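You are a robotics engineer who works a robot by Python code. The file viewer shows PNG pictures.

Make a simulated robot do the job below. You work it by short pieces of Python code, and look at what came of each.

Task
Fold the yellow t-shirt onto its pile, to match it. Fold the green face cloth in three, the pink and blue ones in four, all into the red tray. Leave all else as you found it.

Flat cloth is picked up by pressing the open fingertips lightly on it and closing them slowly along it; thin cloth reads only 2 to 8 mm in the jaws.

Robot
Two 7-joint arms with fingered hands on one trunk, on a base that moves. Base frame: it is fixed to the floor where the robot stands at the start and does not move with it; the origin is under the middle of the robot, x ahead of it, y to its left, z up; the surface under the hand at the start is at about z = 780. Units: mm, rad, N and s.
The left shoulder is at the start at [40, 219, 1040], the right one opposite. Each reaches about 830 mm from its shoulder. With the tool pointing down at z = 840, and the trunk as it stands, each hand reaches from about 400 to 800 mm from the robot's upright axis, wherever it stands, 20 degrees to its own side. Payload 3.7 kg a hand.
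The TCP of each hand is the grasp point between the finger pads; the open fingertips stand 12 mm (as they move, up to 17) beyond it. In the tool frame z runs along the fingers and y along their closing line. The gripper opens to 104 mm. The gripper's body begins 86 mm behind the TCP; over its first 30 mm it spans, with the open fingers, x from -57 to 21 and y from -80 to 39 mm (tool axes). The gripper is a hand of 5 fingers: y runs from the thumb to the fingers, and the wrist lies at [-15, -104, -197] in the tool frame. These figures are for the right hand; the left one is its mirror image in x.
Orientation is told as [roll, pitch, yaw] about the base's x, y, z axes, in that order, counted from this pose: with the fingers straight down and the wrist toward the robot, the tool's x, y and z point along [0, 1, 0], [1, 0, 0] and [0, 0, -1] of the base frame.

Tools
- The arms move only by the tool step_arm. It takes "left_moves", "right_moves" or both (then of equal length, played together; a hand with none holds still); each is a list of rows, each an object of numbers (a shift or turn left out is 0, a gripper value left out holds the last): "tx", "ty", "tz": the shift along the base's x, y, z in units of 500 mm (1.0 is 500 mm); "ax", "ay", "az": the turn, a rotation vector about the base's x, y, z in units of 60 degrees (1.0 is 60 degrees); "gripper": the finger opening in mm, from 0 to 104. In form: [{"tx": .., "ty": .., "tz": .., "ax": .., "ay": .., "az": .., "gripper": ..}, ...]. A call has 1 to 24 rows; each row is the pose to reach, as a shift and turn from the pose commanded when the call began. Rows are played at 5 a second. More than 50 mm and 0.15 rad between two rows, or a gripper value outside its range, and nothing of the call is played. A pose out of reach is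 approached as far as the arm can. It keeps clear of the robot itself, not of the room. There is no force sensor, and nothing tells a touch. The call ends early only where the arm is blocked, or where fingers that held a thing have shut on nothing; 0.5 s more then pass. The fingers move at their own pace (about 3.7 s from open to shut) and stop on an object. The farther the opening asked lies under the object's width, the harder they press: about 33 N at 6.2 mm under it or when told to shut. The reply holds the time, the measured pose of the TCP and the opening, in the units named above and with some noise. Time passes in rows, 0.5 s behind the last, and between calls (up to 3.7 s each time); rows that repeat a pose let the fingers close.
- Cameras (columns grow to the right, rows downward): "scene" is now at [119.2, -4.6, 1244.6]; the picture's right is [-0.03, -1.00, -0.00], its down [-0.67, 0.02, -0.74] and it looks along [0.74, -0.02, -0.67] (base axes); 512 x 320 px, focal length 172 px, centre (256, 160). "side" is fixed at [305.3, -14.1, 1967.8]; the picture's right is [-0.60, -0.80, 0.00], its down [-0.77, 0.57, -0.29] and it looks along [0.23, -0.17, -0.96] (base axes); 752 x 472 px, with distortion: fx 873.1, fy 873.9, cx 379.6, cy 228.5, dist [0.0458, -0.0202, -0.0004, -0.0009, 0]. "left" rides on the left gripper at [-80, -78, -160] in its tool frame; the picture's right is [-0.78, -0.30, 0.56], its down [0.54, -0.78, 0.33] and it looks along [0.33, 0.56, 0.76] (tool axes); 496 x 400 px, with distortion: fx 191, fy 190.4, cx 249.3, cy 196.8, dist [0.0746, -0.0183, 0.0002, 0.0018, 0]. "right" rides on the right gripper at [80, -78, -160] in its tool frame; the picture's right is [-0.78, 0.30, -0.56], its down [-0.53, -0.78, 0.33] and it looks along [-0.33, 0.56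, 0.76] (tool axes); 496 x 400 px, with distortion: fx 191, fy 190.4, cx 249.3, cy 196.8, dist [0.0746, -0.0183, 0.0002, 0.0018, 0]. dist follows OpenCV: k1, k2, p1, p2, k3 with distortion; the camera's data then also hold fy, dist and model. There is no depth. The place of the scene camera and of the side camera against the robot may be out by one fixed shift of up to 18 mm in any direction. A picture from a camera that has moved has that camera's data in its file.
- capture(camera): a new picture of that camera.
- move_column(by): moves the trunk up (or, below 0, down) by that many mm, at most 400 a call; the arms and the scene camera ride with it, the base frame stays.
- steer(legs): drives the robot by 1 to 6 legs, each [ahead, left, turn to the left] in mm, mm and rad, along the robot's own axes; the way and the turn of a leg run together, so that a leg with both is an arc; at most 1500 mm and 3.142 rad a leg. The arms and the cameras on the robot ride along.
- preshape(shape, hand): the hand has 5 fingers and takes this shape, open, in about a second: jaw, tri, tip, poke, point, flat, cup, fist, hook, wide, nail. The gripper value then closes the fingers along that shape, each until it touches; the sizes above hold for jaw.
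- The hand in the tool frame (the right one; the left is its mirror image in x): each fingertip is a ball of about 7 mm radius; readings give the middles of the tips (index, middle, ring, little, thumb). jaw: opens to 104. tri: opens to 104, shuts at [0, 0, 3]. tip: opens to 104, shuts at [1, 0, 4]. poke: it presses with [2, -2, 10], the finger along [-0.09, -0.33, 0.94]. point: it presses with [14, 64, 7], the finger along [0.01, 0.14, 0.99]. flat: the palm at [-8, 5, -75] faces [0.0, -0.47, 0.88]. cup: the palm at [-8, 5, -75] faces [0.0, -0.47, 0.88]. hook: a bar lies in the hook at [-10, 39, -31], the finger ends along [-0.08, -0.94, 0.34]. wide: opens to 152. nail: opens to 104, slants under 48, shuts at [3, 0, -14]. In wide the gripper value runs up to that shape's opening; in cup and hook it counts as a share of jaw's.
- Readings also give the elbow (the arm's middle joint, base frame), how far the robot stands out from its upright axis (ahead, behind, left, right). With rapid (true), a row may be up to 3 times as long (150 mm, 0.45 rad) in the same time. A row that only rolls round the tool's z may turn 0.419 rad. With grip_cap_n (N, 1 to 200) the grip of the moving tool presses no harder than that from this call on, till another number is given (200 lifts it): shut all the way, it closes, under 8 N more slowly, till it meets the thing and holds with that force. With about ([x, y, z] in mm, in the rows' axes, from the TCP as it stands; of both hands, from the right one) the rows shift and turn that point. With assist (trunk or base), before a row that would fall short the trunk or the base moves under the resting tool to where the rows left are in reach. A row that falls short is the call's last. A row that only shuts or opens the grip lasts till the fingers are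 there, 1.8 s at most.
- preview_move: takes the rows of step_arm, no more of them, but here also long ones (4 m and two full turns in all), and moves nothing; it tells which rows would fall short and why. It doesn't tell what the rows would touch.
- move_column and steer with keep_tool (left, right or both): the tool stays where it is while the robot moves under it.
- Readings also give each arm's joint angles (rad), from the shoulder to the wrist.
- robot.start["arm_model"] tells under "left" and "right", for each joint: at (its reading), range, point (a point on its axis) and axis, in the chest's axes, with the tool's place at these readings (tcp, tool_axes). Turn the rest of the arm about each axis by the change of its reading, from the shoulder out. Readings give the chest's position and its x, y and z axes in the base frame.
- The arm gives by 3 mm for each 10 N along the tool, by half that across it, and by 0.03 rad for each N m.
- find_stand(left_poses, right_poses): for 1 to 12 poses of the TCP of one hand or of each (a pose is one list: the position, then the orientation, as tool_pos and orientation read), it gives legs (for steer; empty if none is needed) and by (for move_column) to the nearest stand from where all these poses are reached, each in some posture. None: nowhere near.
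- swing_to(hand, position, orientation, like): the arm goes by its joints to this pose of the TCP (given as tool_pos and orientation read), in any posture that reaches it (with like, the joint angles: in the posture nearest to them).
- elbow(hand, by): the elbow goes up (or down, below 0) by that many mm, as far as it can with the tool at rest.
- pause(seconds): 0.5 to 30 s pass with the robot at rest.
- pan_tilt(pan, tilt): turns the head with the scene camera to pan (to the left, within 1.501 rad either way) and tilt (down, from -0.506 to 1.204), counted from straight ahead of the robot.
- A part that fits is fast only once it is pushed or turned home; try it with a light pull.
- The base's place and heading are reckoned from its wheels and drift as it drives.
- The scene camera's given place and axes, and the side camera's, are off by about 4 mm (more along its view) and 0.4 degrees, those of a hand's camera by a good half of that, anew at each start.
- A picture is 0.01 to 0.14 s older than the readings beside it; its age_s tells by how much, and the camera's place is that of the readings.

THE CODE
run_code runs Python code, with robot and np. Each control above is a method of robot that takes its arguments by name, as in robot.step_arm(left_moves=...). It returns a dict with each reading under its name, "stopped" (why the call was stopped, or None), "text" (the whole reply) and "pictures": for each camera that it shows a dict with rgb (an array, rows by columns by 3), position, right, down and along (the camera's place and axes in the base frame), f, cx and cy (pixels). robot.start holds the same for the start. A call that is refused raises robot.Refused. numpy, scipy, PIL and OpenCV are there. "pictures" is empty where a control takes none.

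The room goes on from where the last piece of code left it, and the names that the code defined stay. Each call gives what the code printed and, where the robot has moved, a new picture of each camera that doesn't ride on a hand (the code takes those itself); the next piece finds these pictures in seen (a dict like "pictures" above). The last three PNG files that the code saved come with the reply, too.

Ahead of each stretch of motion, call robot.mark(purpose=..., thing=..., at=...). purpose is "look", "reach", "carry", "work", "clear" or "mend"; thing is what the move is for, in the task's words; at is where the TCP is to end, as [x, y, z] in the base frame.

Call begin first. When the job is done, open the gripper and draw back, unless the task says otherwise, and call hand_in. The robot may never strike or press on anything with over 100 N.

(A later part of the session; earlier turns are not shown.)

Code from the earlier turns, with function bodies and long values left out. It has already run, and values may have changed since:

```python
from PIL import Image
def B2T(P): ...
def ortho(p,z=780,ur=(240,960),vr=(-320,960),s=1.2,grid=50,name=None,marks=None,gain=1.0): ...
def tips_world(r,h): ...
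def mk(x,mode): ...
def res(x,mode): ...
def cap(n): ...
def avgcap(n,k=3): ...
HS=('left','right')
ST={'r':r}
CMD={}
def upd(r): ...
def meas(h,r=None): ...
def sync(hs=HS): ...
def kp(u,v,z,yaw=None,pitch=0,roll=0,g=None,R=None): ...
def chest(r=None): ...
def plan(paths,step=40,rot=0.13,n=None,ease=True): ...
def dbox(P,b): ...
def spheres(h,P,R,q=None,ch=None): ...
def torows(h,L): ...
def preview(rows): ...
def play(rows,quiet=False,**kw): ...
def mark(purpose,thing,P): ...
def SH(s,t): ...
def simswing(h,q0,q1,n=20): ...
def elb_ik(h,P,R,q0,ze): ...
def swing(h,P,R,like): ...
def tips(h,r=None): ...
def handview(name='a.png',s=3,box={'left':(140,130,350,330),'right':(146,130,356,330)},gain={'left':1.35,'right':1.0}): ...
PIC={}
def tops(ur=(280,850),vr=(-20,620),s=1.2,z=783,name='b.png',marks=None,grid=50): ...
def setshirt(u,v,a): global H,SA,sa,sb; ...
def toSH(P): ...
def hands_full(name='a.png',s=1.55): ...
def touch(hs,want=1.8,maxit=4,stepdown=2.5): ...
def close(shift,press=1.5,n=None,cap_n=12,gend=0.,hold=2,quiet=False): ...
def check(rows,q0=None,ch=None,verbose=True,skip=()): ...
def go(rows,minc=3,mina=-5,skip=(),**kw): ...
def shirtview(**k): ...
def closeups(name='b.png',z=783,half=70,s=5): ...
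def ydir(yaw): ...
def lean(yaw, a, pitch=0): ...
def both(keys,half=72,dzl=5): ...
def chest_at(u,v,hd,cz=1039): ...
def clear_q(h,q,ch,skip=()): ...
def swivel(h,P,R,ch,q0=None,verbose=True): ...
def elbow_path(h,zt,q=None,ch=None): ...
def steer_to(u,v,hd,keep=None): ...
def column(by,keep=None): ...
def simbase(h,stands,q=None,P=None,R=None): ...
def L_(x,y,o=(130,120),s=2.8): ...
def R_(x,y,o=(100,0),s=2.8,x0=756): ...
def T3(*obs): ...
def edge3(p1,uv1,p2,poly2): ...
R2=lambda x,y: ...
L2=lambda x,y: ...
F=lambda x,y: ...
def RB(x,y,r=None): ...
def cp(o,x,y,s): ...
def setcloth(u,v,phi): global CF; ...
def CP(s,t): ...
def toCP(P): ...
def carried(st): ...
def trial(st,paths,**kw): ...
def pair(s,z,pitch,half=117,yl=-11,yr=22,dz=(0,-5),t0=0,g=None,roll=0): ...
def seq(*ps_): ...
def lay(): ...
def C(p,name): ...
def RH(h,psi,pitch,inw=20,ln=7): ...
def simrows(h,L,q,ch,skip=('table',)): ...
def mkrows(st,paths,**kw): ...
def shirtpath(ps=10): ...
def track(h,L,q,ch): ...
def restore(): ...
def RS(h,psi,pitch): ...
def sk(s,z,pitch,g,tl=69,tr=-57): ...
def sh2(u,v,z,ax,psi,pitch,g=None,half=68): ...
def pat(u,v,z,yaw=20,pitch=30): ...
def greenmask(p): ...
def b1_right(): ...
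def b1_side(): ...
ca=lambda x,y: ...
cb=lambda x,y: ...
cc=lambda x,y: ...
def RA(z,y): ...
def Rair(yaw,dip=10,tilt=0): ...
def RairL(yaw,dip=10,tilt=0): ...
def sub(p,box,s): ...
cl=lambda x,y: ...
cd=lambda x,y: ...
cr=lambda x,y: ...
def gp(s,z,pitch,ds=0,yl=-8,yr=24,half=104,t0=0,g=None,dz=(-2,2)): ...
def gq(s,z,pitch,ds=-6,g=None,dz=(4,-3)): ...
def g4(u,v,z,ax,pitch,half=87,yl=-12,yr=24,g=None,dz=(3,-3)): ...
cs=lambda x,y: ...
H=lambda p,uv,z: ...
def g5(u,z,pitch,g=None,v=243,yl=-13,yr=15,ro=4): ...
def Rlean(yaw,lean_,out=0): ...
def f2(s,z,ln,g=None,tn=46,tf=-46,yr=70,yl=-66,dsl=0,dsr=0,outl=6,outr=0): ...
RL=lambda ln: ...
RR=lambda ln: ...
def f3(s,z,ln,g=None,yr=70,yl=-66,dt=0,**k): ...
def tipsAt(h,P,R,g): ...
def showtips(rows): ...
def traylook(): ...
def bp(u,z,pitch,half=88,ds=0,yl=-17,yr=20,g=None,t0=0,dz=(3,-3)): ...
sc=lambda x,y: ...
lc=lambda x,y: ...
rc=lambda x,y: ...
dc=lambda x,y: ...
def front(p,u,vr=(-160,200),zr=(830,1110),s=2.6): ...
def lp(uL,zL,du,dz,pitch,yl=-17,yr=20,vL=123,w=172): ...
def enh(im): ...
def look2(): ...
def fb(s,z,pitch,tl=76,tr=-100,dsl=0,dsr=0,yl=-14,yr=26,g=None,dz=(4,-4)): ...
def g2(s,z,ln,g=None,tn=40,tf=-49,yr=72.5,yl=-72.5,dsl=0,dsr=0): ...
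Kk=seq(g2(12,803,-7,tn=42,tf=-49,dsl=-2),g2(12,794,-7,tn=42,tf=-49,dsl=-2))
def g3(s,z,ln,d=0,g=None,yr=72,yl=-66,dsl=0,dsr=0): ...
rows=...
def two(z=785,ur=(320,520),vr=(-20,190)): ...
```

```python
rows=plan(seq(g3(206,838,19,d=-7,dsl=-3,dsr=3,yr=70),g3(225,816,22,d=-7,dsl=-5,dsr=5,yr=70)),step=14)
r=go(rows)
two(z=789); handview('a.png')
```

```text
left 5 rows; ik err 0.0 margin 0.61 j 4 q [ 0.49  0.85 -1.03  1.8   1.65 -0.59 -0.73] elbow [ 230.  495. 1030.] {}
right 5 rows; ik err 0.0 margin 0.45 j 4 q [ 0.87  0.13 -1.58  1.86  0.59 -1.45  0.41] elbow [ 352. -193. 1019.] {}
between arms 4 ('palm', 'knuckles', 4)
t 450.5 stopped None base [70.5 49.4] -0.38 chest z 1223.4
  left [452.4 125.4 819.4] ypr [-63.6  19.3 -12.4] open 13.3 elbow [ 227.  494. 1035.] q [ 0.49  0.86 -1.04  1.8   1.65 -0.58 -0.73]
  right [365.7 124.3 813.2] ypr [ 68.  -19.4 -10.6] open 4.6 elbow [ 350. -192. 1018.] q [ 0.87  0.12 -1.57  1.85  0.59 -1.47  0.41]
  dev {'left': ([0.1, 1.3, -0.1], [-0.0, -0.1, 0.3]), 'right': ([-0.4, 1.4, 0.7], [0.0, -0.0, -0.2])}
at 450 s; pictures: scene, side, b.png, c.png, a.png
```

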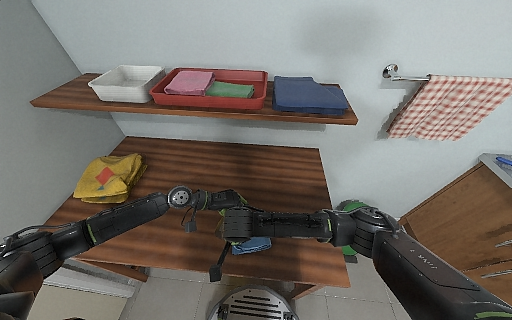

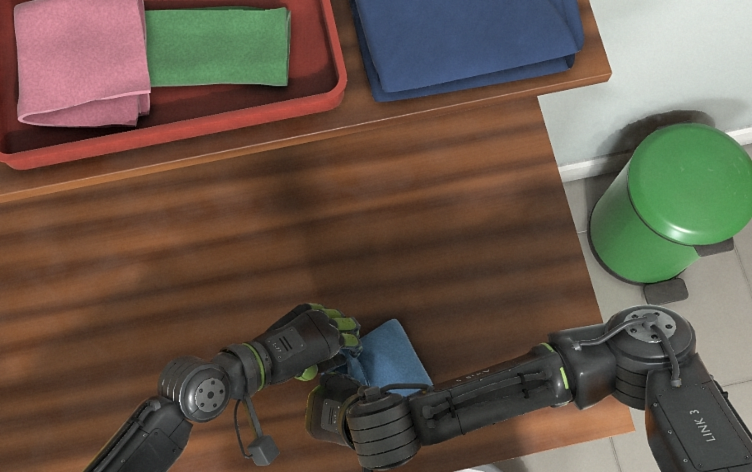

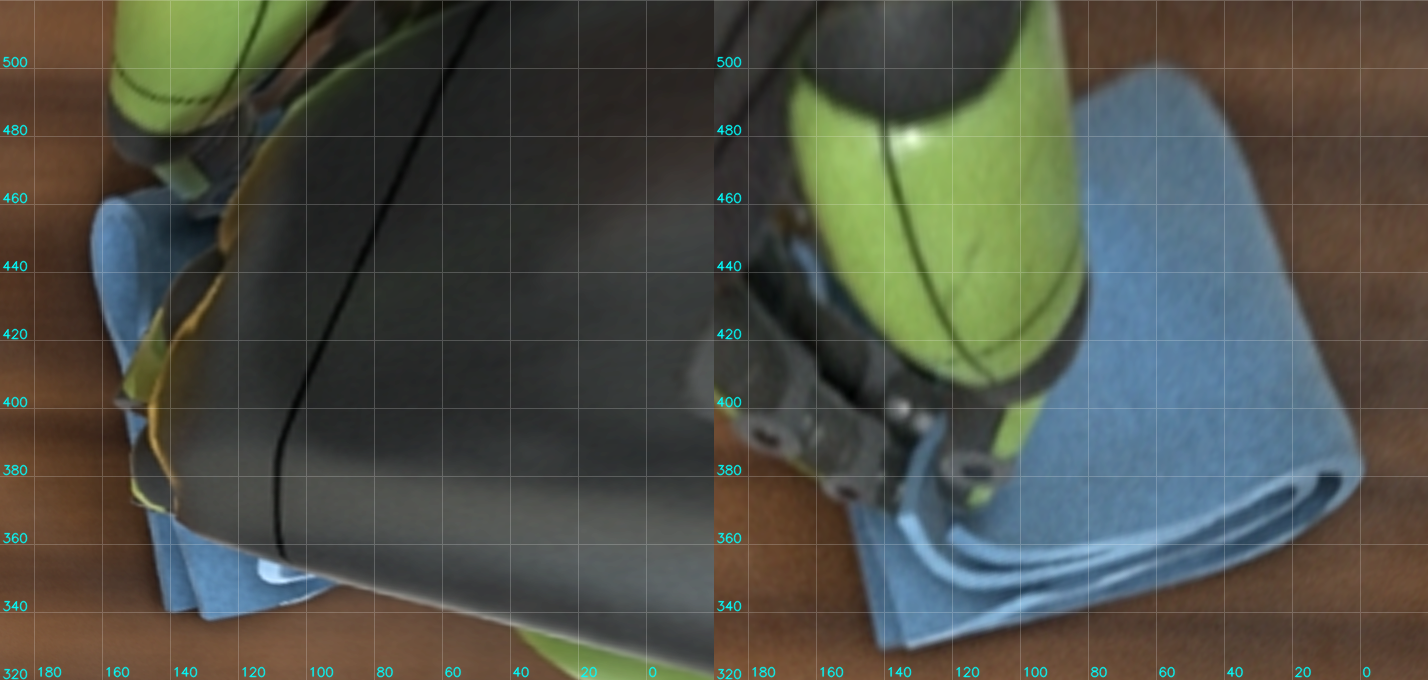

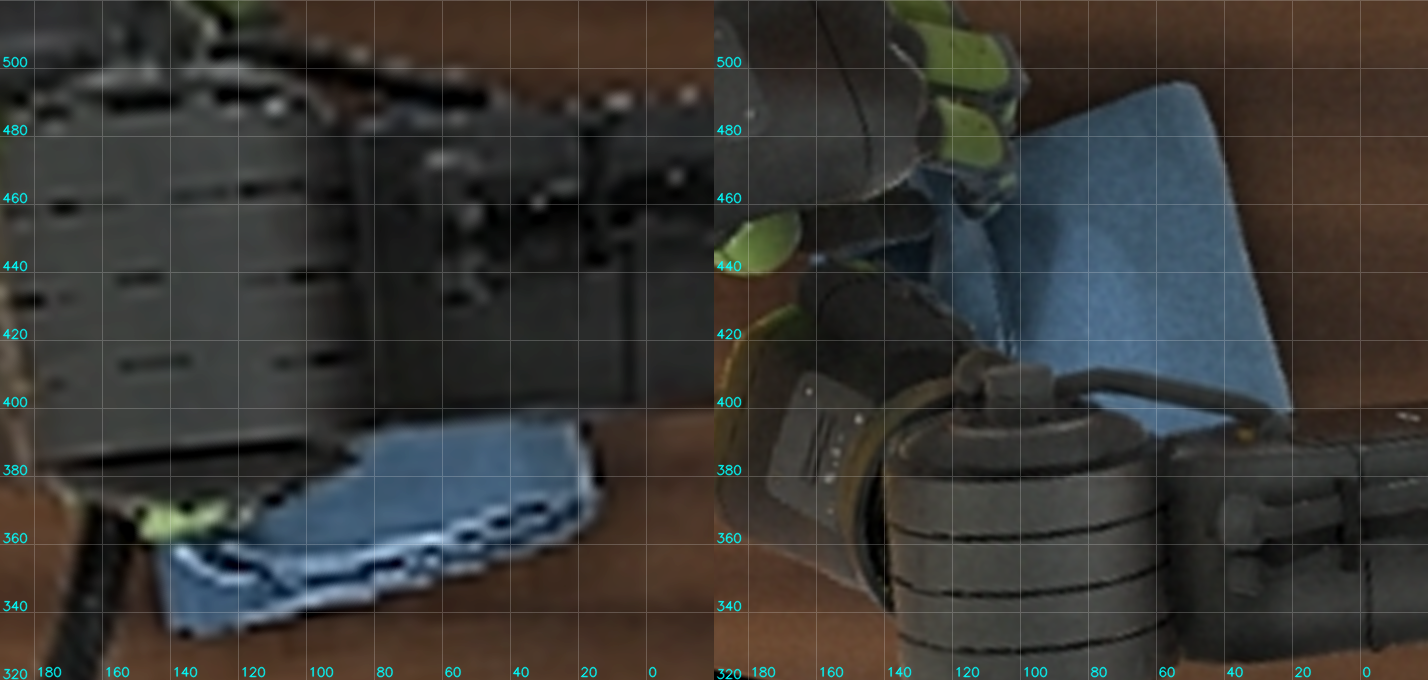

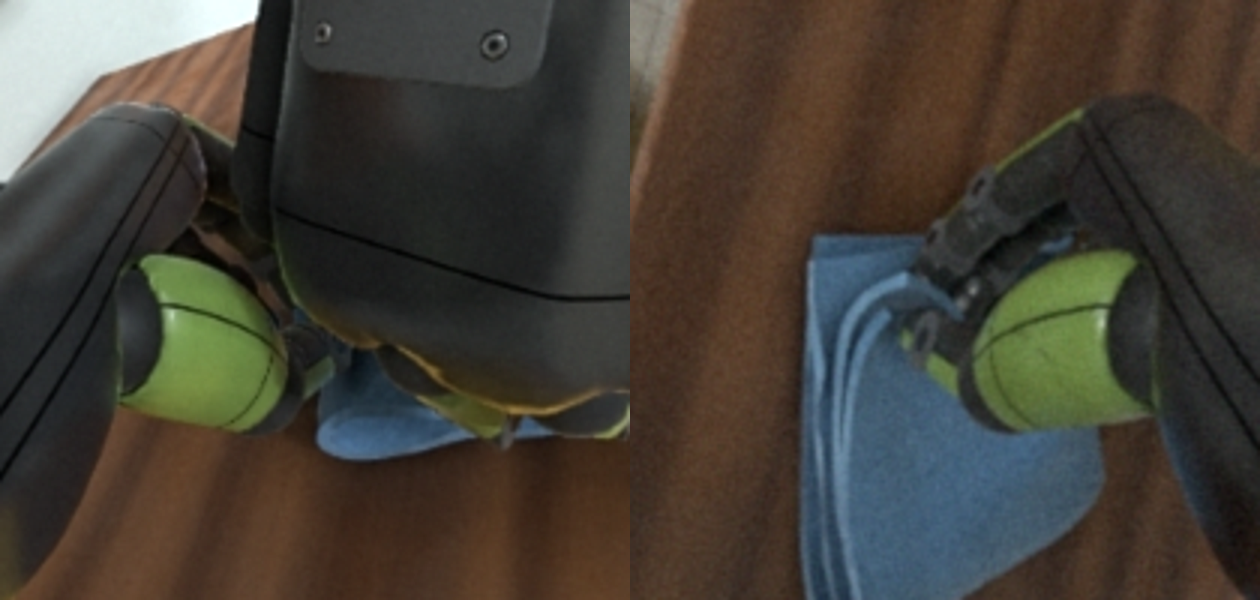

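```python
Kk=seq(g3(226,816,21,d=-7,dsl=-6,dsr=5,yr=70,g=17),g3(236,815,16,d=-7,dsl=-5,dsr=4,yr=70,g=26),g3(264,814.5,8,d=-7,dsl=-3,dsr=2,yr=70,g=28),g3(280,836,5,d=-7,dsl=0,yr=70,g=28),g3(272,880,0,d=-7,dsl=12,dsr=-12,yr=70,g=28))
rows=plan(Kk,step=[12,12,12,14,30])
mark('clear','blue face cloth',(*CP(272,-7),880))
r=go(rows)
two(z=789); hands_full('a.png')
```

```text
left 11 rows; ik err 0.0 margin 0.47 j 4 q [ 0.77  0.98 -1.1   2.04  1.33 -0.98 -0.22] elbow [ 255.  523. 1092.] {}
right 11 rows; ik err 0.1 margin 0.46 j 4 q [ 0.83  0.28 -1.42  2.05  0.64 -1.21  0.42] elbow [ 341. -239. 1018.] {}
between arms 4 ('palm', 'knuckles', 2)
t 453.9 stopped None base [70.5 49.4] -0.38 chest z 1223.2
  left [444.3 187.2 883.3] ypr [-65.9  -1.5  -5.8] open 27.4 elbow [ 252.  522. 1095.] q [ 0.77  0.99 -1.1   2.05  1.33 -0.97 -0.22]
  right [361.2 152.  876.8] ypr [69.8 -0.1 -0.2] open 28.1 elbow [ 342. -240. 1019.] q [ 0.84  0.27 -1.43  2.06  0.63 -1.22  0.44]
  dev {'left': ([0.3, -0.4, -0.2], [-0.2, -0.1, 0.2]), 'right': ([-1.0, -0.7, 0.3], [-0.2, -0.2, -0.2])}
at 454 s; pictures: scene, side, b.png, c.png, a.png
```

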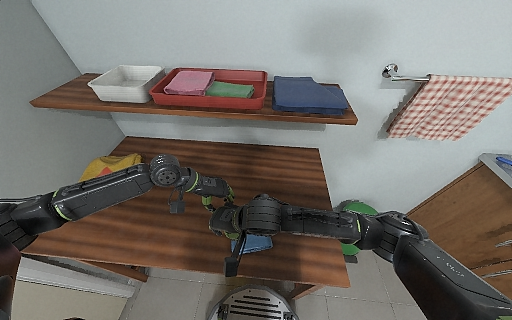

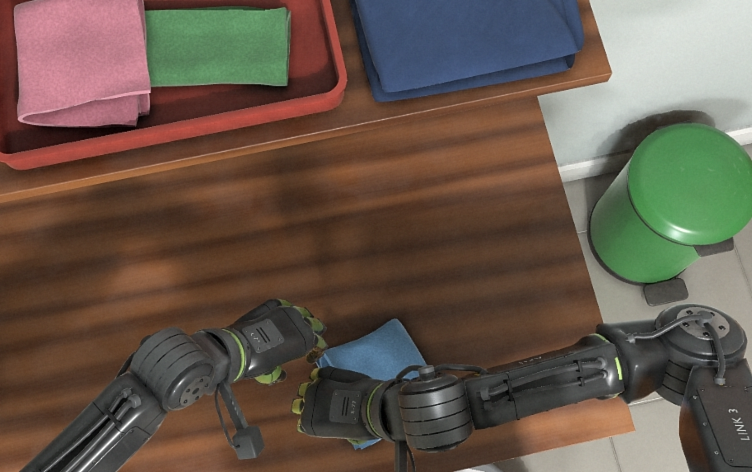

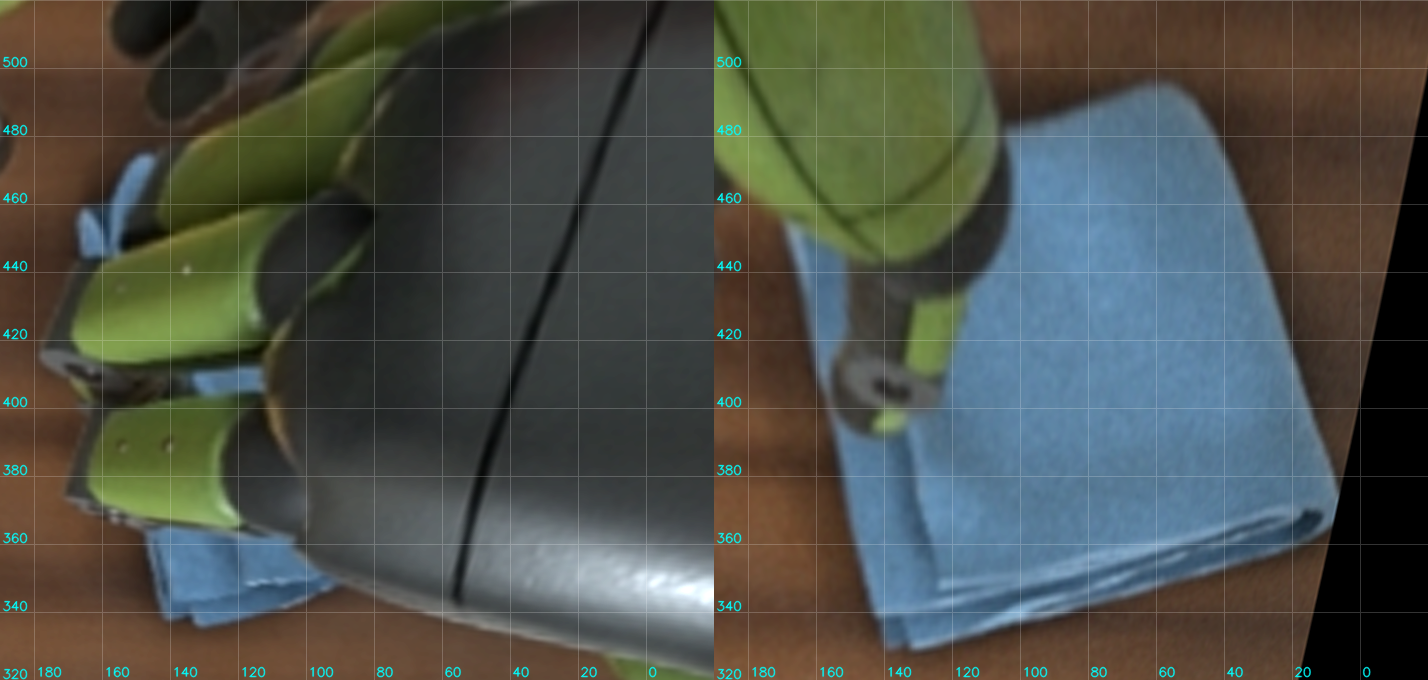

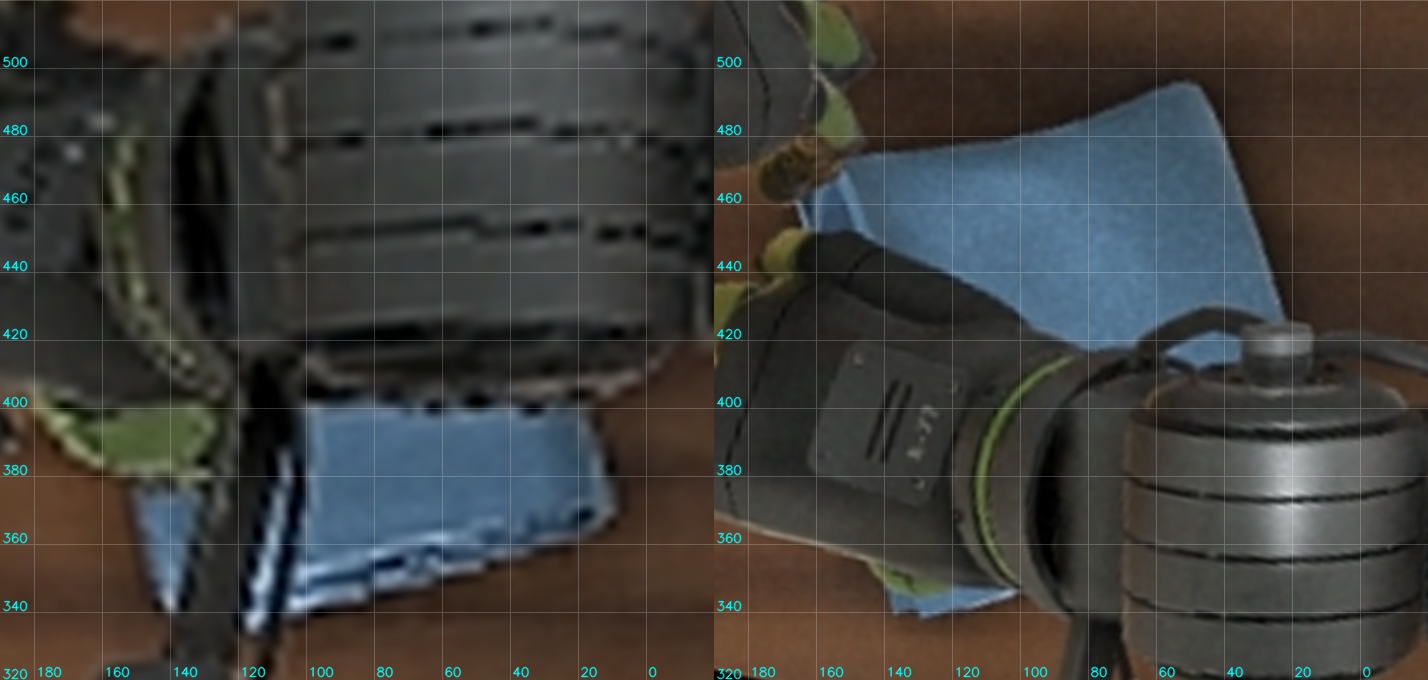

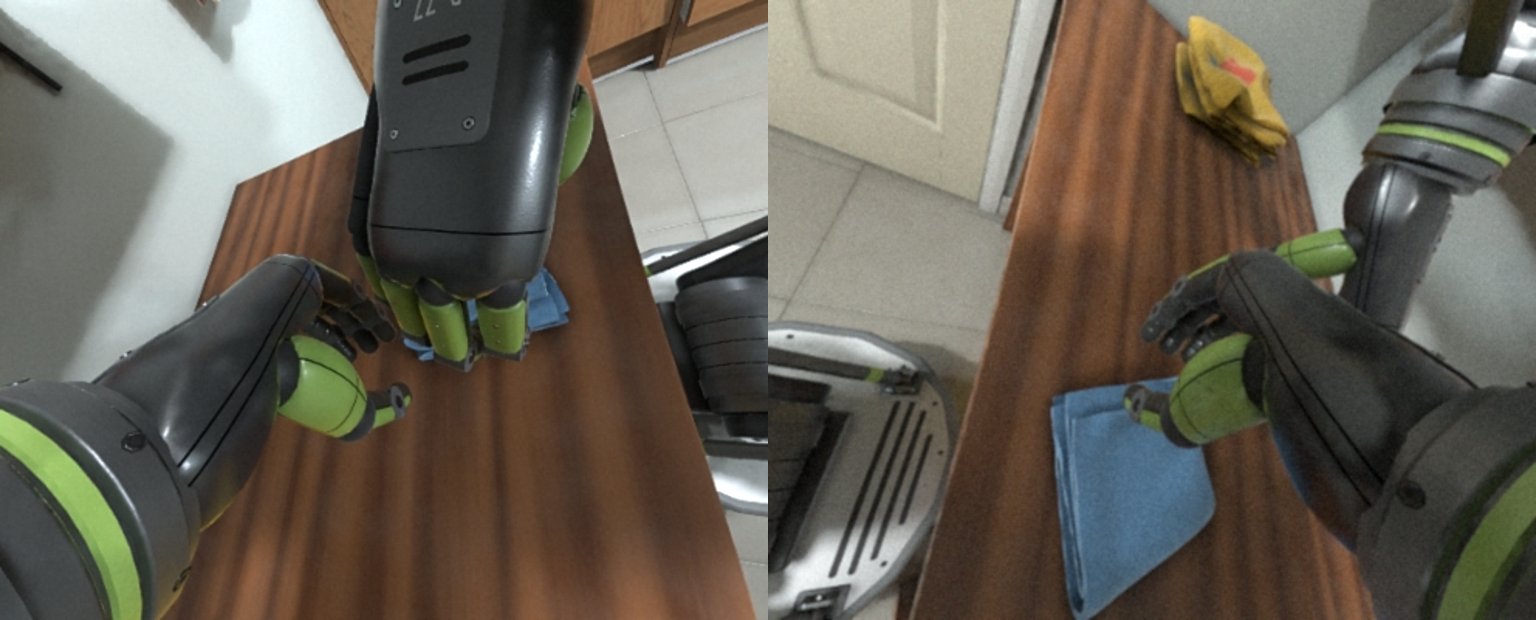

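```python
setcloth(431,28,106.5)
RP=Rlean(-73.5,-14,0)
Kk={'left':[kp(440,125,888,R=Rlean(-70,-7,3),g=31),kp(*CP(10,0),838,R=RP,g=35)],
    'right':[kp(390,10,910,60,0,g=28),kp(490,-205,935,30,10,g=28)]}
rows=plan(Kk,step=40)
mark('reach','blue face cloth',(*CP(10,0),803))
r=go(rows)
PIC['left']=avgcap('left',4)
tp=B2T(tips_world(ST['r'],'left')); print([np.round(toCP(x[:2]),1).tolist()+[round(float(x[2]),1)] for x in tp])
ortho(PIC['left'],z=799,ur=(320,520),vr=(-20,190),s=4,grid=20,gain=1.4,marks=tp,name='b.png')
hands_full('a.png'); tops(ur=(320,520),vr=(-20,190),s=3,z=792,name='c.png',grid=20,marks=tp)
```

```text
left 10 rows; ik err 0.0 margin 0.46 j 4 q [ 0.89  0.41 -1.35  1.86  0.92 -1.27  0.07] elbow [ 349.  376. 1037.] {}
right 10 rows; ik err 0.0 margin 0.14 j 4 q [ 0.73  1.39 -1.08  2.19  0.9  -0.6   0.48] elbow [ 165. -477. 1175.] {}
between arms 12 ('knuckles', 'knuckles', 0)
t 457.1 stopped None base [70.5 49.4] -0.38 chest z 1222.6
  left [427.5  36.9 837.8] ypr [-73.4 -13.7   0.2] open 35.0 elbow [ 344.  377. 1036.] q [ 0.87  0.42 -1.33  1.88  0.91 -1.27  0.07]
  right [ 489.1 -205.3  934.1] ypr [29.7  9.9 -0.1] open 28.1 elbow [ 165. -480. 1171.] q [ 0.72  1.38 -1.07  2.21  0.87 -0.62  0.51]
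  dev {'left': ([-0.6, -0.6, -0.2], [-0.2, -0.3, 0.1]), 'right': ([-0.9, -0.3, -0.9], [-0.1, 0.0, -0.3])}
[[-13.8, 7.5, 827.8], [-13.6, -10.5, 827.7], [-14.9, -27.7, 831.5], [-19.1, -40.6, 843.4], [34.0, 1.0, 840.6]]
at 457 s; pictures: scene, side, b.png, a.png, c.png
```

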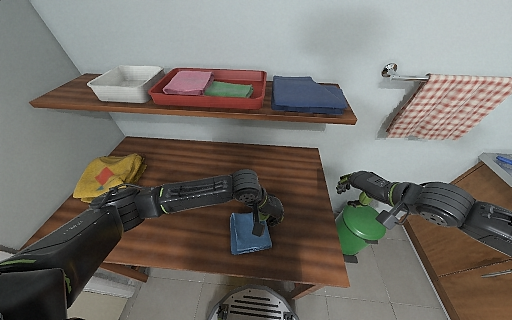

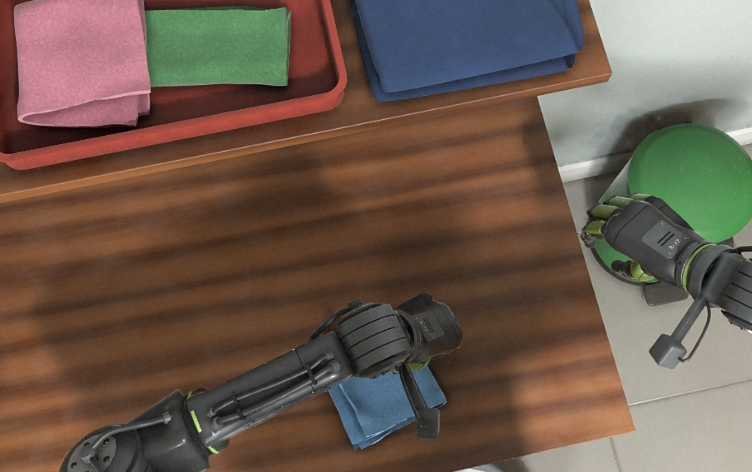

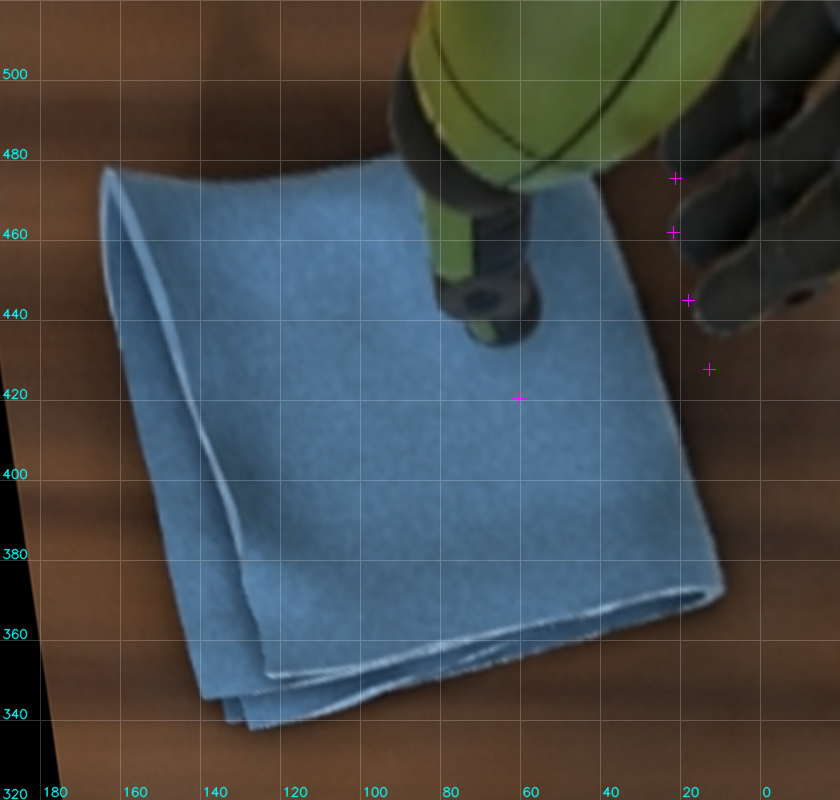

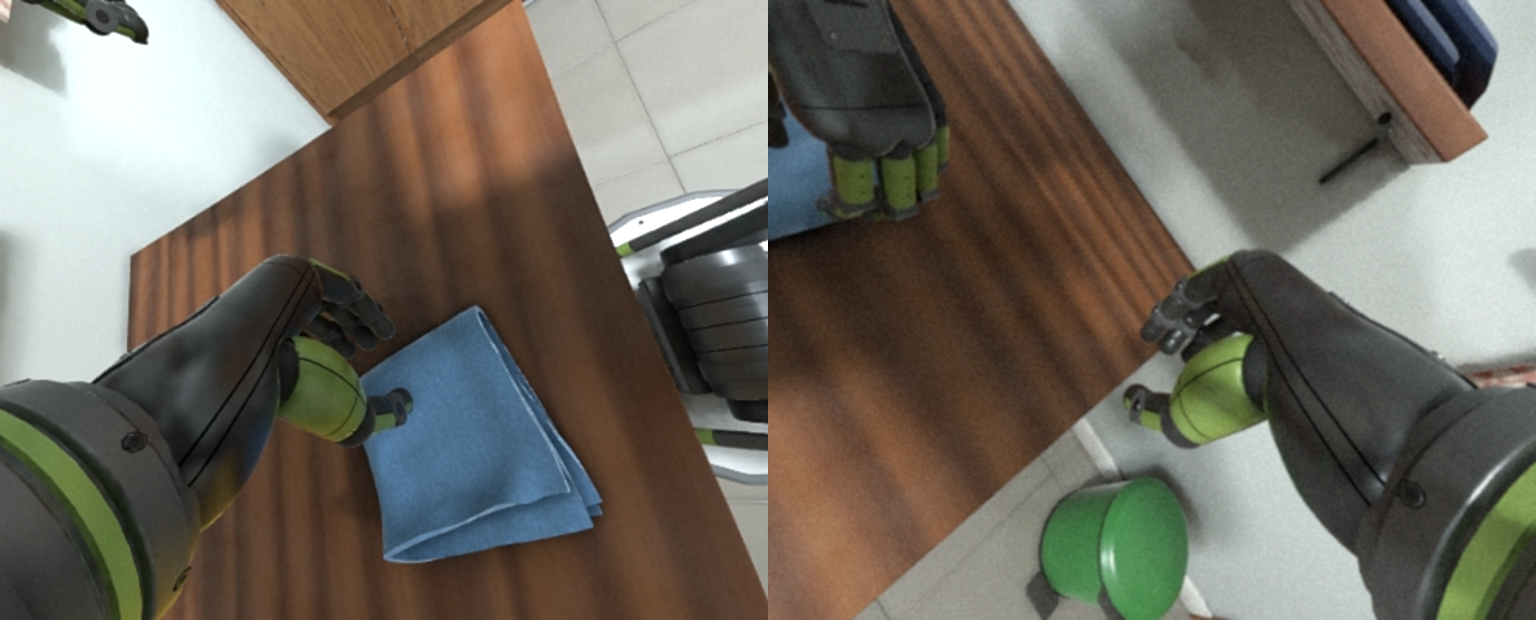

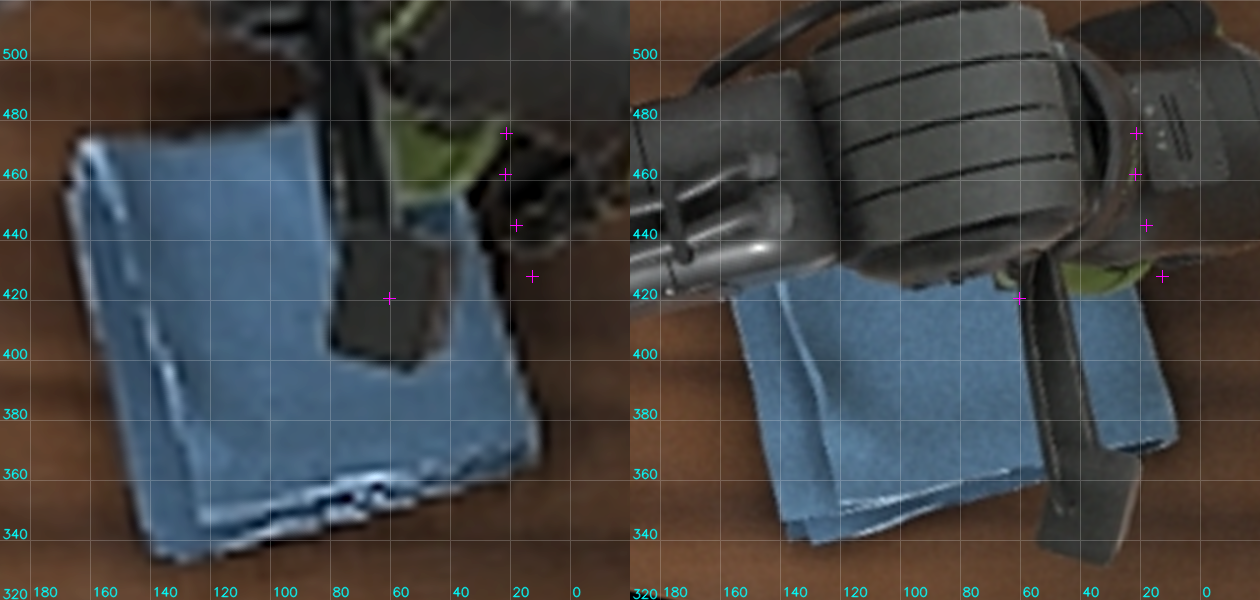

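```python
rows=plan({'left':[kp(*CP(12,0),813,R=RP),kp(*CP(12,0),801.5,R=RP)]},step=[14,6])
r=go(rows); touch(['left'])
PIC['left']=avgcap('left',3); a=np.clip(sub(PIC['left'],(190,160,400,370),4)*1.3,0,255).astype(np.uint8)
tp=B2T(tips_world(ST['r'],'left'))
if tp[:2,2].max()<796.5:
    r=close({'left':-11},press=2.5)
PIC['left']=avgcap('left',3); b=np.clip(sub(PIC['left'],(190,160,400,370),4)*1.3,0,255).astype(np.uint8)
Image.fromarray(np.hstack([a,b])).save('a.png')
```

```text
left 4 rows; ik err 0.2 margin 0.67 j 4 q [ 0.82  0.41 -1.37  1.8   0.87 -1.2   0.03] elbow [ 336.  374. 1023.] {}
between arms 184 ('knuckles', 'knuckles', 0)
t 458.4 stopped None base [70.6 49.5] -0.38 chest z 1222.6
  left [427.5  38.9 802.3] ypr [-73.4 -13.8   0.1] open 35.0 elbow [ 335.  376. 1023.] q [ 0.82  0.42 -1.36  1.8   0.87 -1.2   0.03]
  right [ 488.7 -205.   934.4] ypr [29.8 10.  -0.1] open 28.1 elbow [ 165. -480. 1171.] q [ 0.72  1.38 -1.07  2.21  0.87 -0.63  0.52]
  dev {'left': ([-0.1, -0.6, 0.8], [-0.2, -0.2, 0.1])}
touch {'left': (np.float64(2.6), [792.8, 792.2, 795.3, 807.1, 805.2])}
t 461.7 stopped None base [70.6 49.5] -0.38 chest z 1222.7
  left [424.4  47.5 801.8] ypr [-73.5 -13.6   0.1] open 17.5 elbow [ 330.  385. 1024.] q [ 0.81  0.45 -1.36  1.83  0.87 -1.19  0.03]
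  right [ 488.6 -205.   934.5] ypr [29.8 10.  -0.1] open 28.1 elbow [ 165. -480. 1171.] q [ 0.72  1.38 -1.07  2.21  0.87 -0.63  0.51]
  dev {'left': ([-0.1, -2.5, 2.7], [-0.4, -0.2, -0.0])}
left opening 17.5 [[-5.4, 14.8, 3.0], [10.7, 15.0, 3.0], [27.9, 11.2, 0.8], [42.0, 13.6, -12.4], [-0.3, -8.5, 0.6]]
at 462 s; pictures: scene, side, a.png
```

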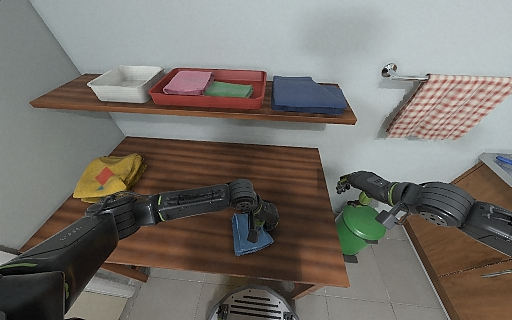

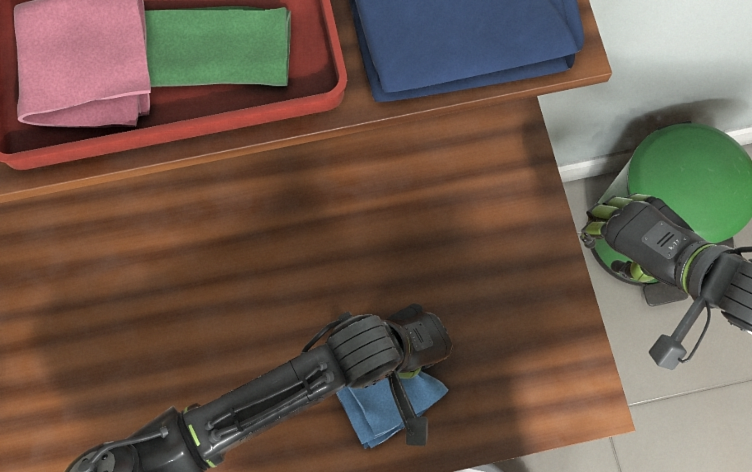

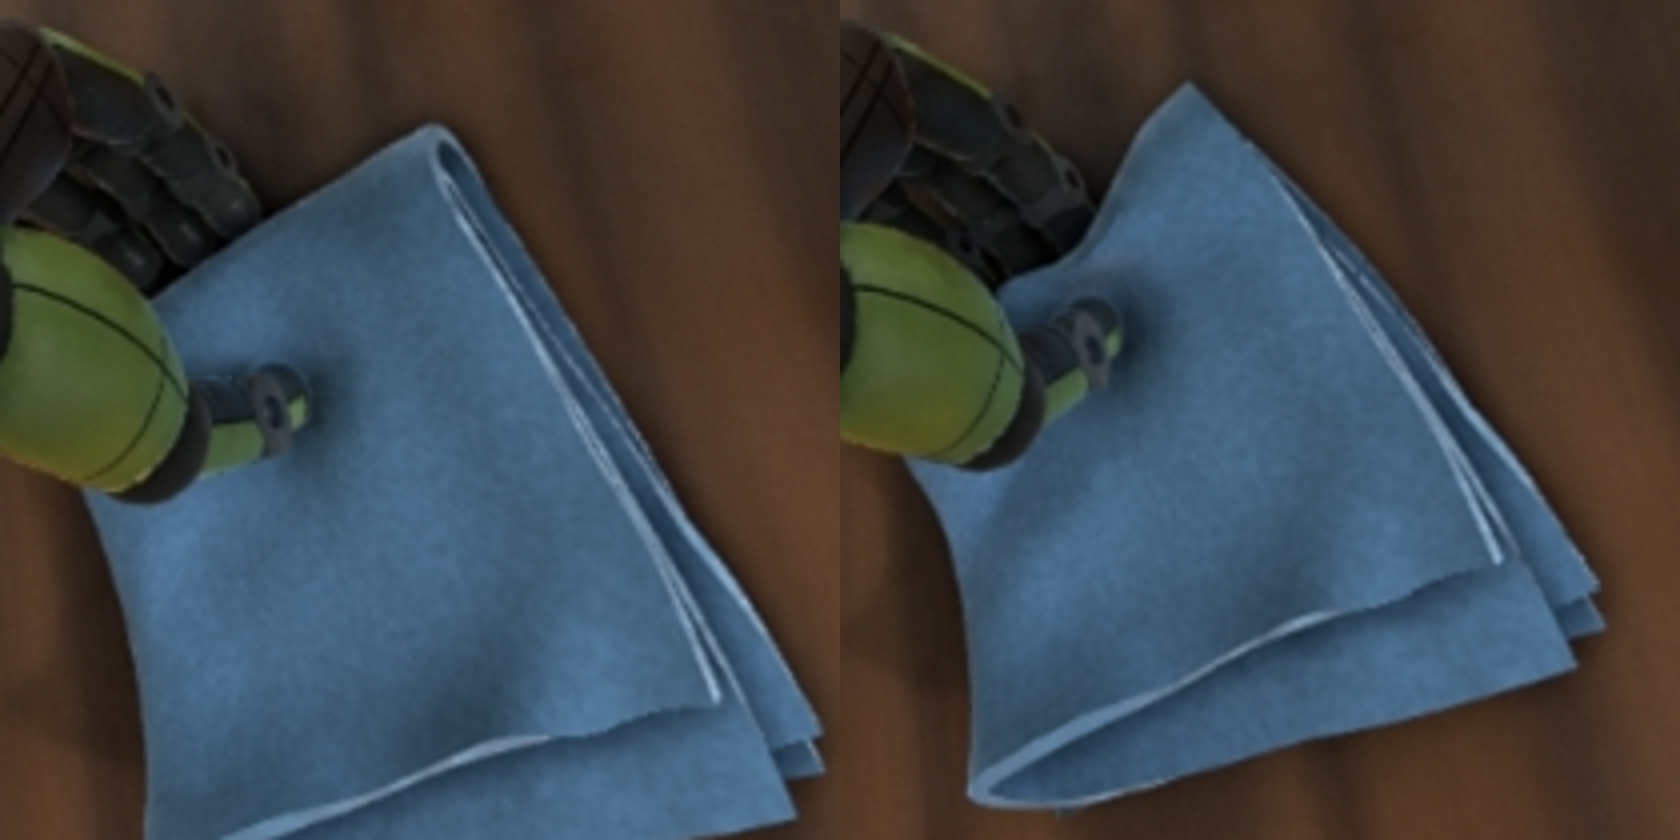

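```python
rows=plan({'left':[kp(*CP(28,0),825,R=Rlean(-73.5,-14,0)),kp(*CP(50,-2),870,R=Rlean(-73.5,-11,0)),kp(*CP(85,-14),915,R=Rlean(-71,-5,0)),kp(445,135,955,-64,0)]},step=[12,19,24,24])
mark('carry','blue face cloth',(803,178,1172))
r=go(rows); print(r['left_fingertips'])
hands_full('a.png'); Image.fromarray(sub(avgcap('scene',3),(160,140,300,250),7)).save('b.png')
```

```text
left 10 rows; ik err 0.1 margin 0.29 j 4 q [ 0.9   0.87 -1.06  2.21  1.16 -1.15  0.09] elbow [ 291.  497. 1095.] {}
between arms 198 ('knuckles', 'knuckles', 2)
t 464.2 stopped None base [70.6 49.5] -0.38 chest z 1222.3
  left [444.6 135.5 955.3] ypr [-63.8   0.2   0. ] open 13.3 elbow [ 290.  499. 1097.] q [ 0.91  0.88 -1.06  2.22  1.16 -1.14  0.1 ]
  right [ 488.8 -204.5  934.6] ypr [29.8  9.9 -0.1] open 28.1 elbow [ 165. -480. 1171.] q [ 0.72  1.38 -1.07  2.21  0.87 -0.62  0.51]
  dev {'left': ([-0.4, 0.5, 0.3], [-0.2, -0.1, 0.2])}
[[-6.3, 13.8, 3.9], [11.1, 13.4, 3.1], [28.0, 8.6, 0.7], [41.6, 10.7, -12.2], [1.7, -8.0, 0.7]]
at 465 s; pictures: scene, side, a.png, b.png
```

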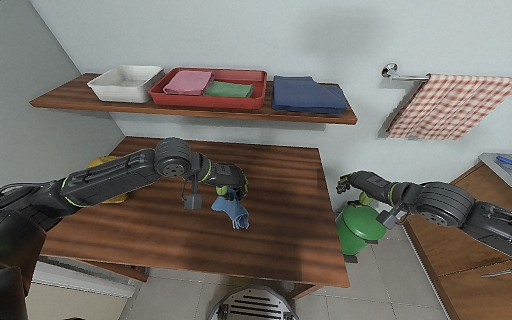

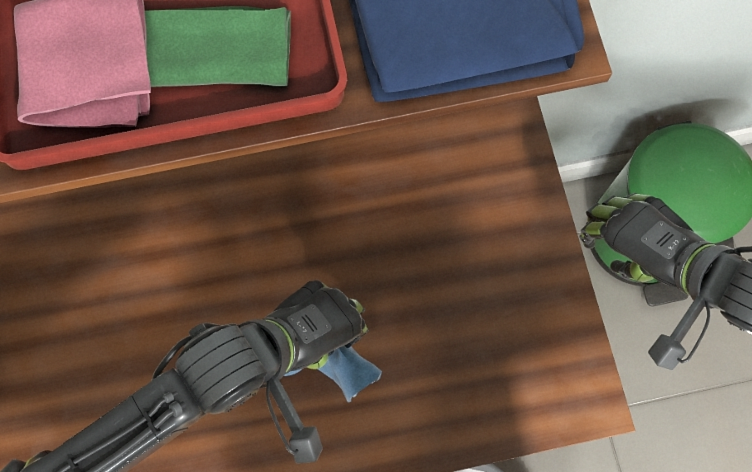

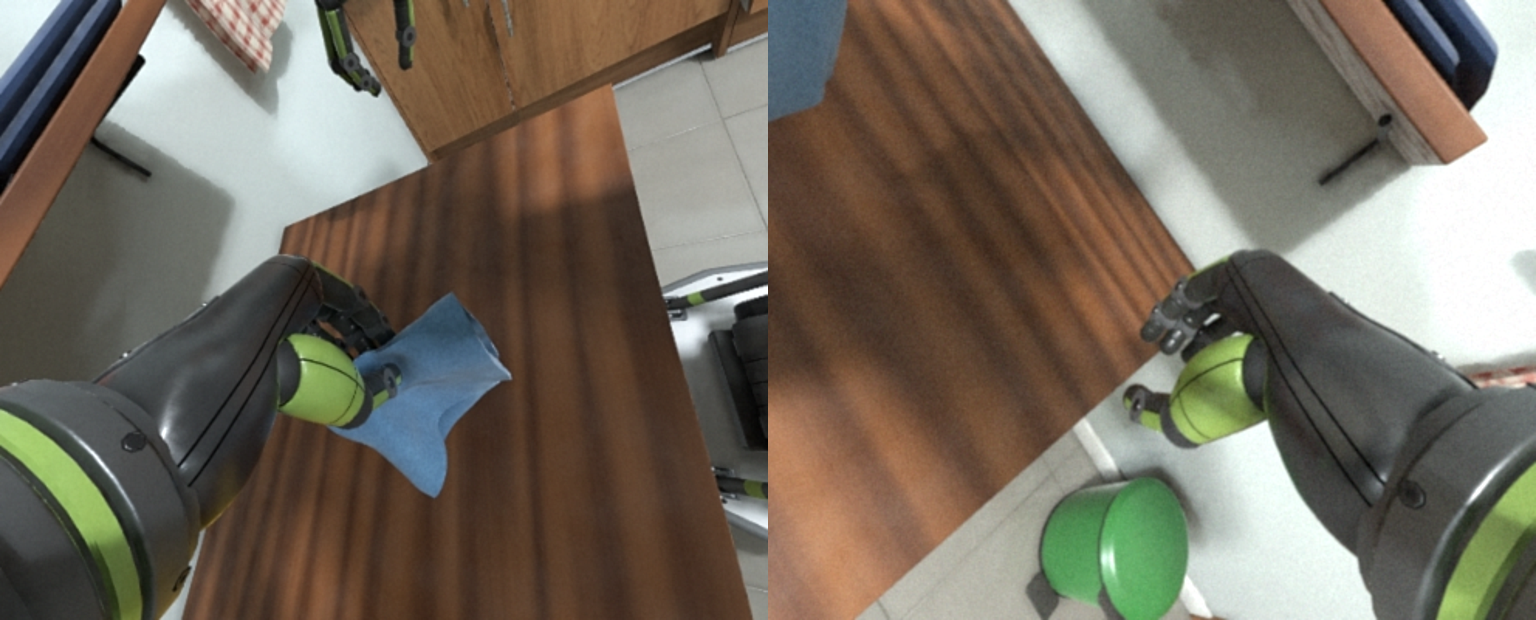

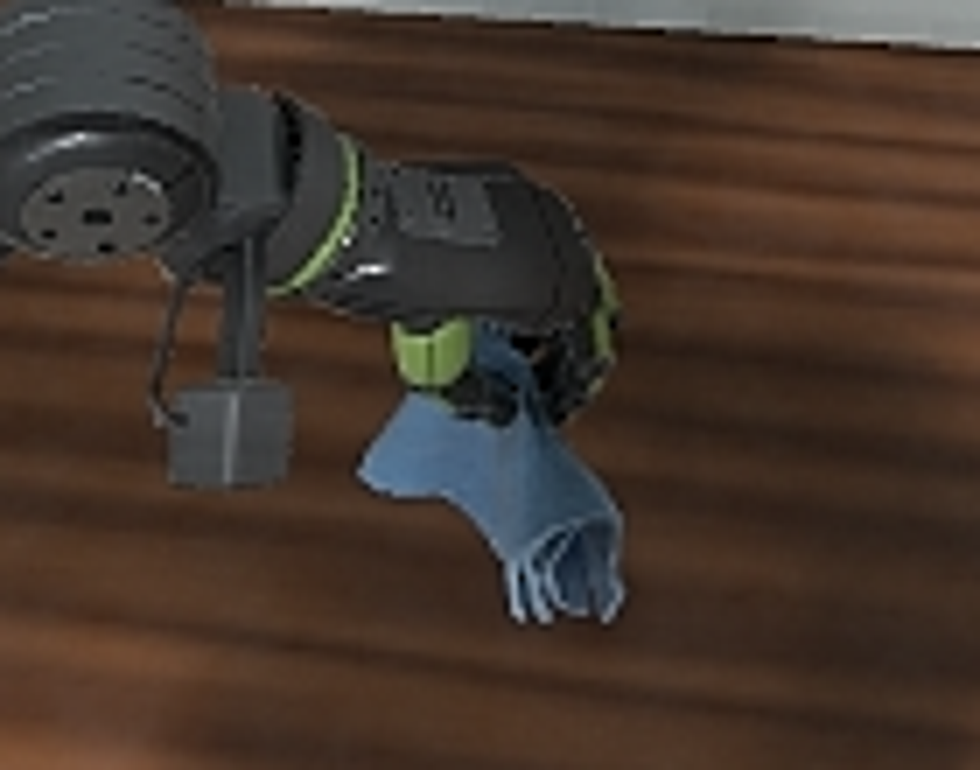

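```python
rows=plan({'left':[kp(478,160,1030,-46,3),kp(545,178,1185,-12,12),kp(598,180,1268,0,15)]},step=34)
r=go(rows); print(r['left_fingertips'])
hands_full('a.png'); PIC['scene']=avgcap('scene',3); PIC['side']=cap('side'); Image.fromarray(sub(PIC['scene'],(130,20,310,140),6)).save('b.png')
L=PIC['left']
a=ortho(L,z=1168,ur=(600,900),vr=(40,460),s=1.8,gain=1.3,grid=20); b=ortho(PIC['scene'],z=1158,ur=(600,900),vr=(40,460),s=1.8,gain=1.3,grid=20)
Image.fromarray(np.hstack([a,b])).save('c.png')
```

```text
left 11 rows; ik err 0.0 margin 0.16 j 6 q [ 1.63  0.56 -0.91  1.85  0.92 -1.84  0.96] elbow [ 391.  420. 1252.] {}
between arms 283 ('knuckles', 'cam', 0)
t 468.1 stopped None base [70.5 49.4] -0.38 chest z 1222.0
  left [ 597.7  179.3 1267.8] ypr [ 0.  15.2 -0.1] open 12.9 elbow [ 386.  425. 1258.] q [ 1.66  0.58 -0.94  1.86  0.94 -1.82  0.98]
  right [ 488.5 -204.5  934.7] ypr [29.8 10.  -0.1] open 28.1 elbow [ 165. -480. 1171.] q [ 0.72  1.38 -1.07  2.22  0.87 -0.63  0.51]
  dev {'left': ([-0.3, -0.7, -0.2], [-0.1, -0.2, -0.0])}
[[-6.0, 11.9, 3.0], [11.0, 13.9, 3.6], [28.0, 8.6, 0.7], [41.7, 9.7, -12.9], [3.3, -8.1, 2.0]]
at 470 s; pictures: scene, side, a.png, b.png, c.png
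```

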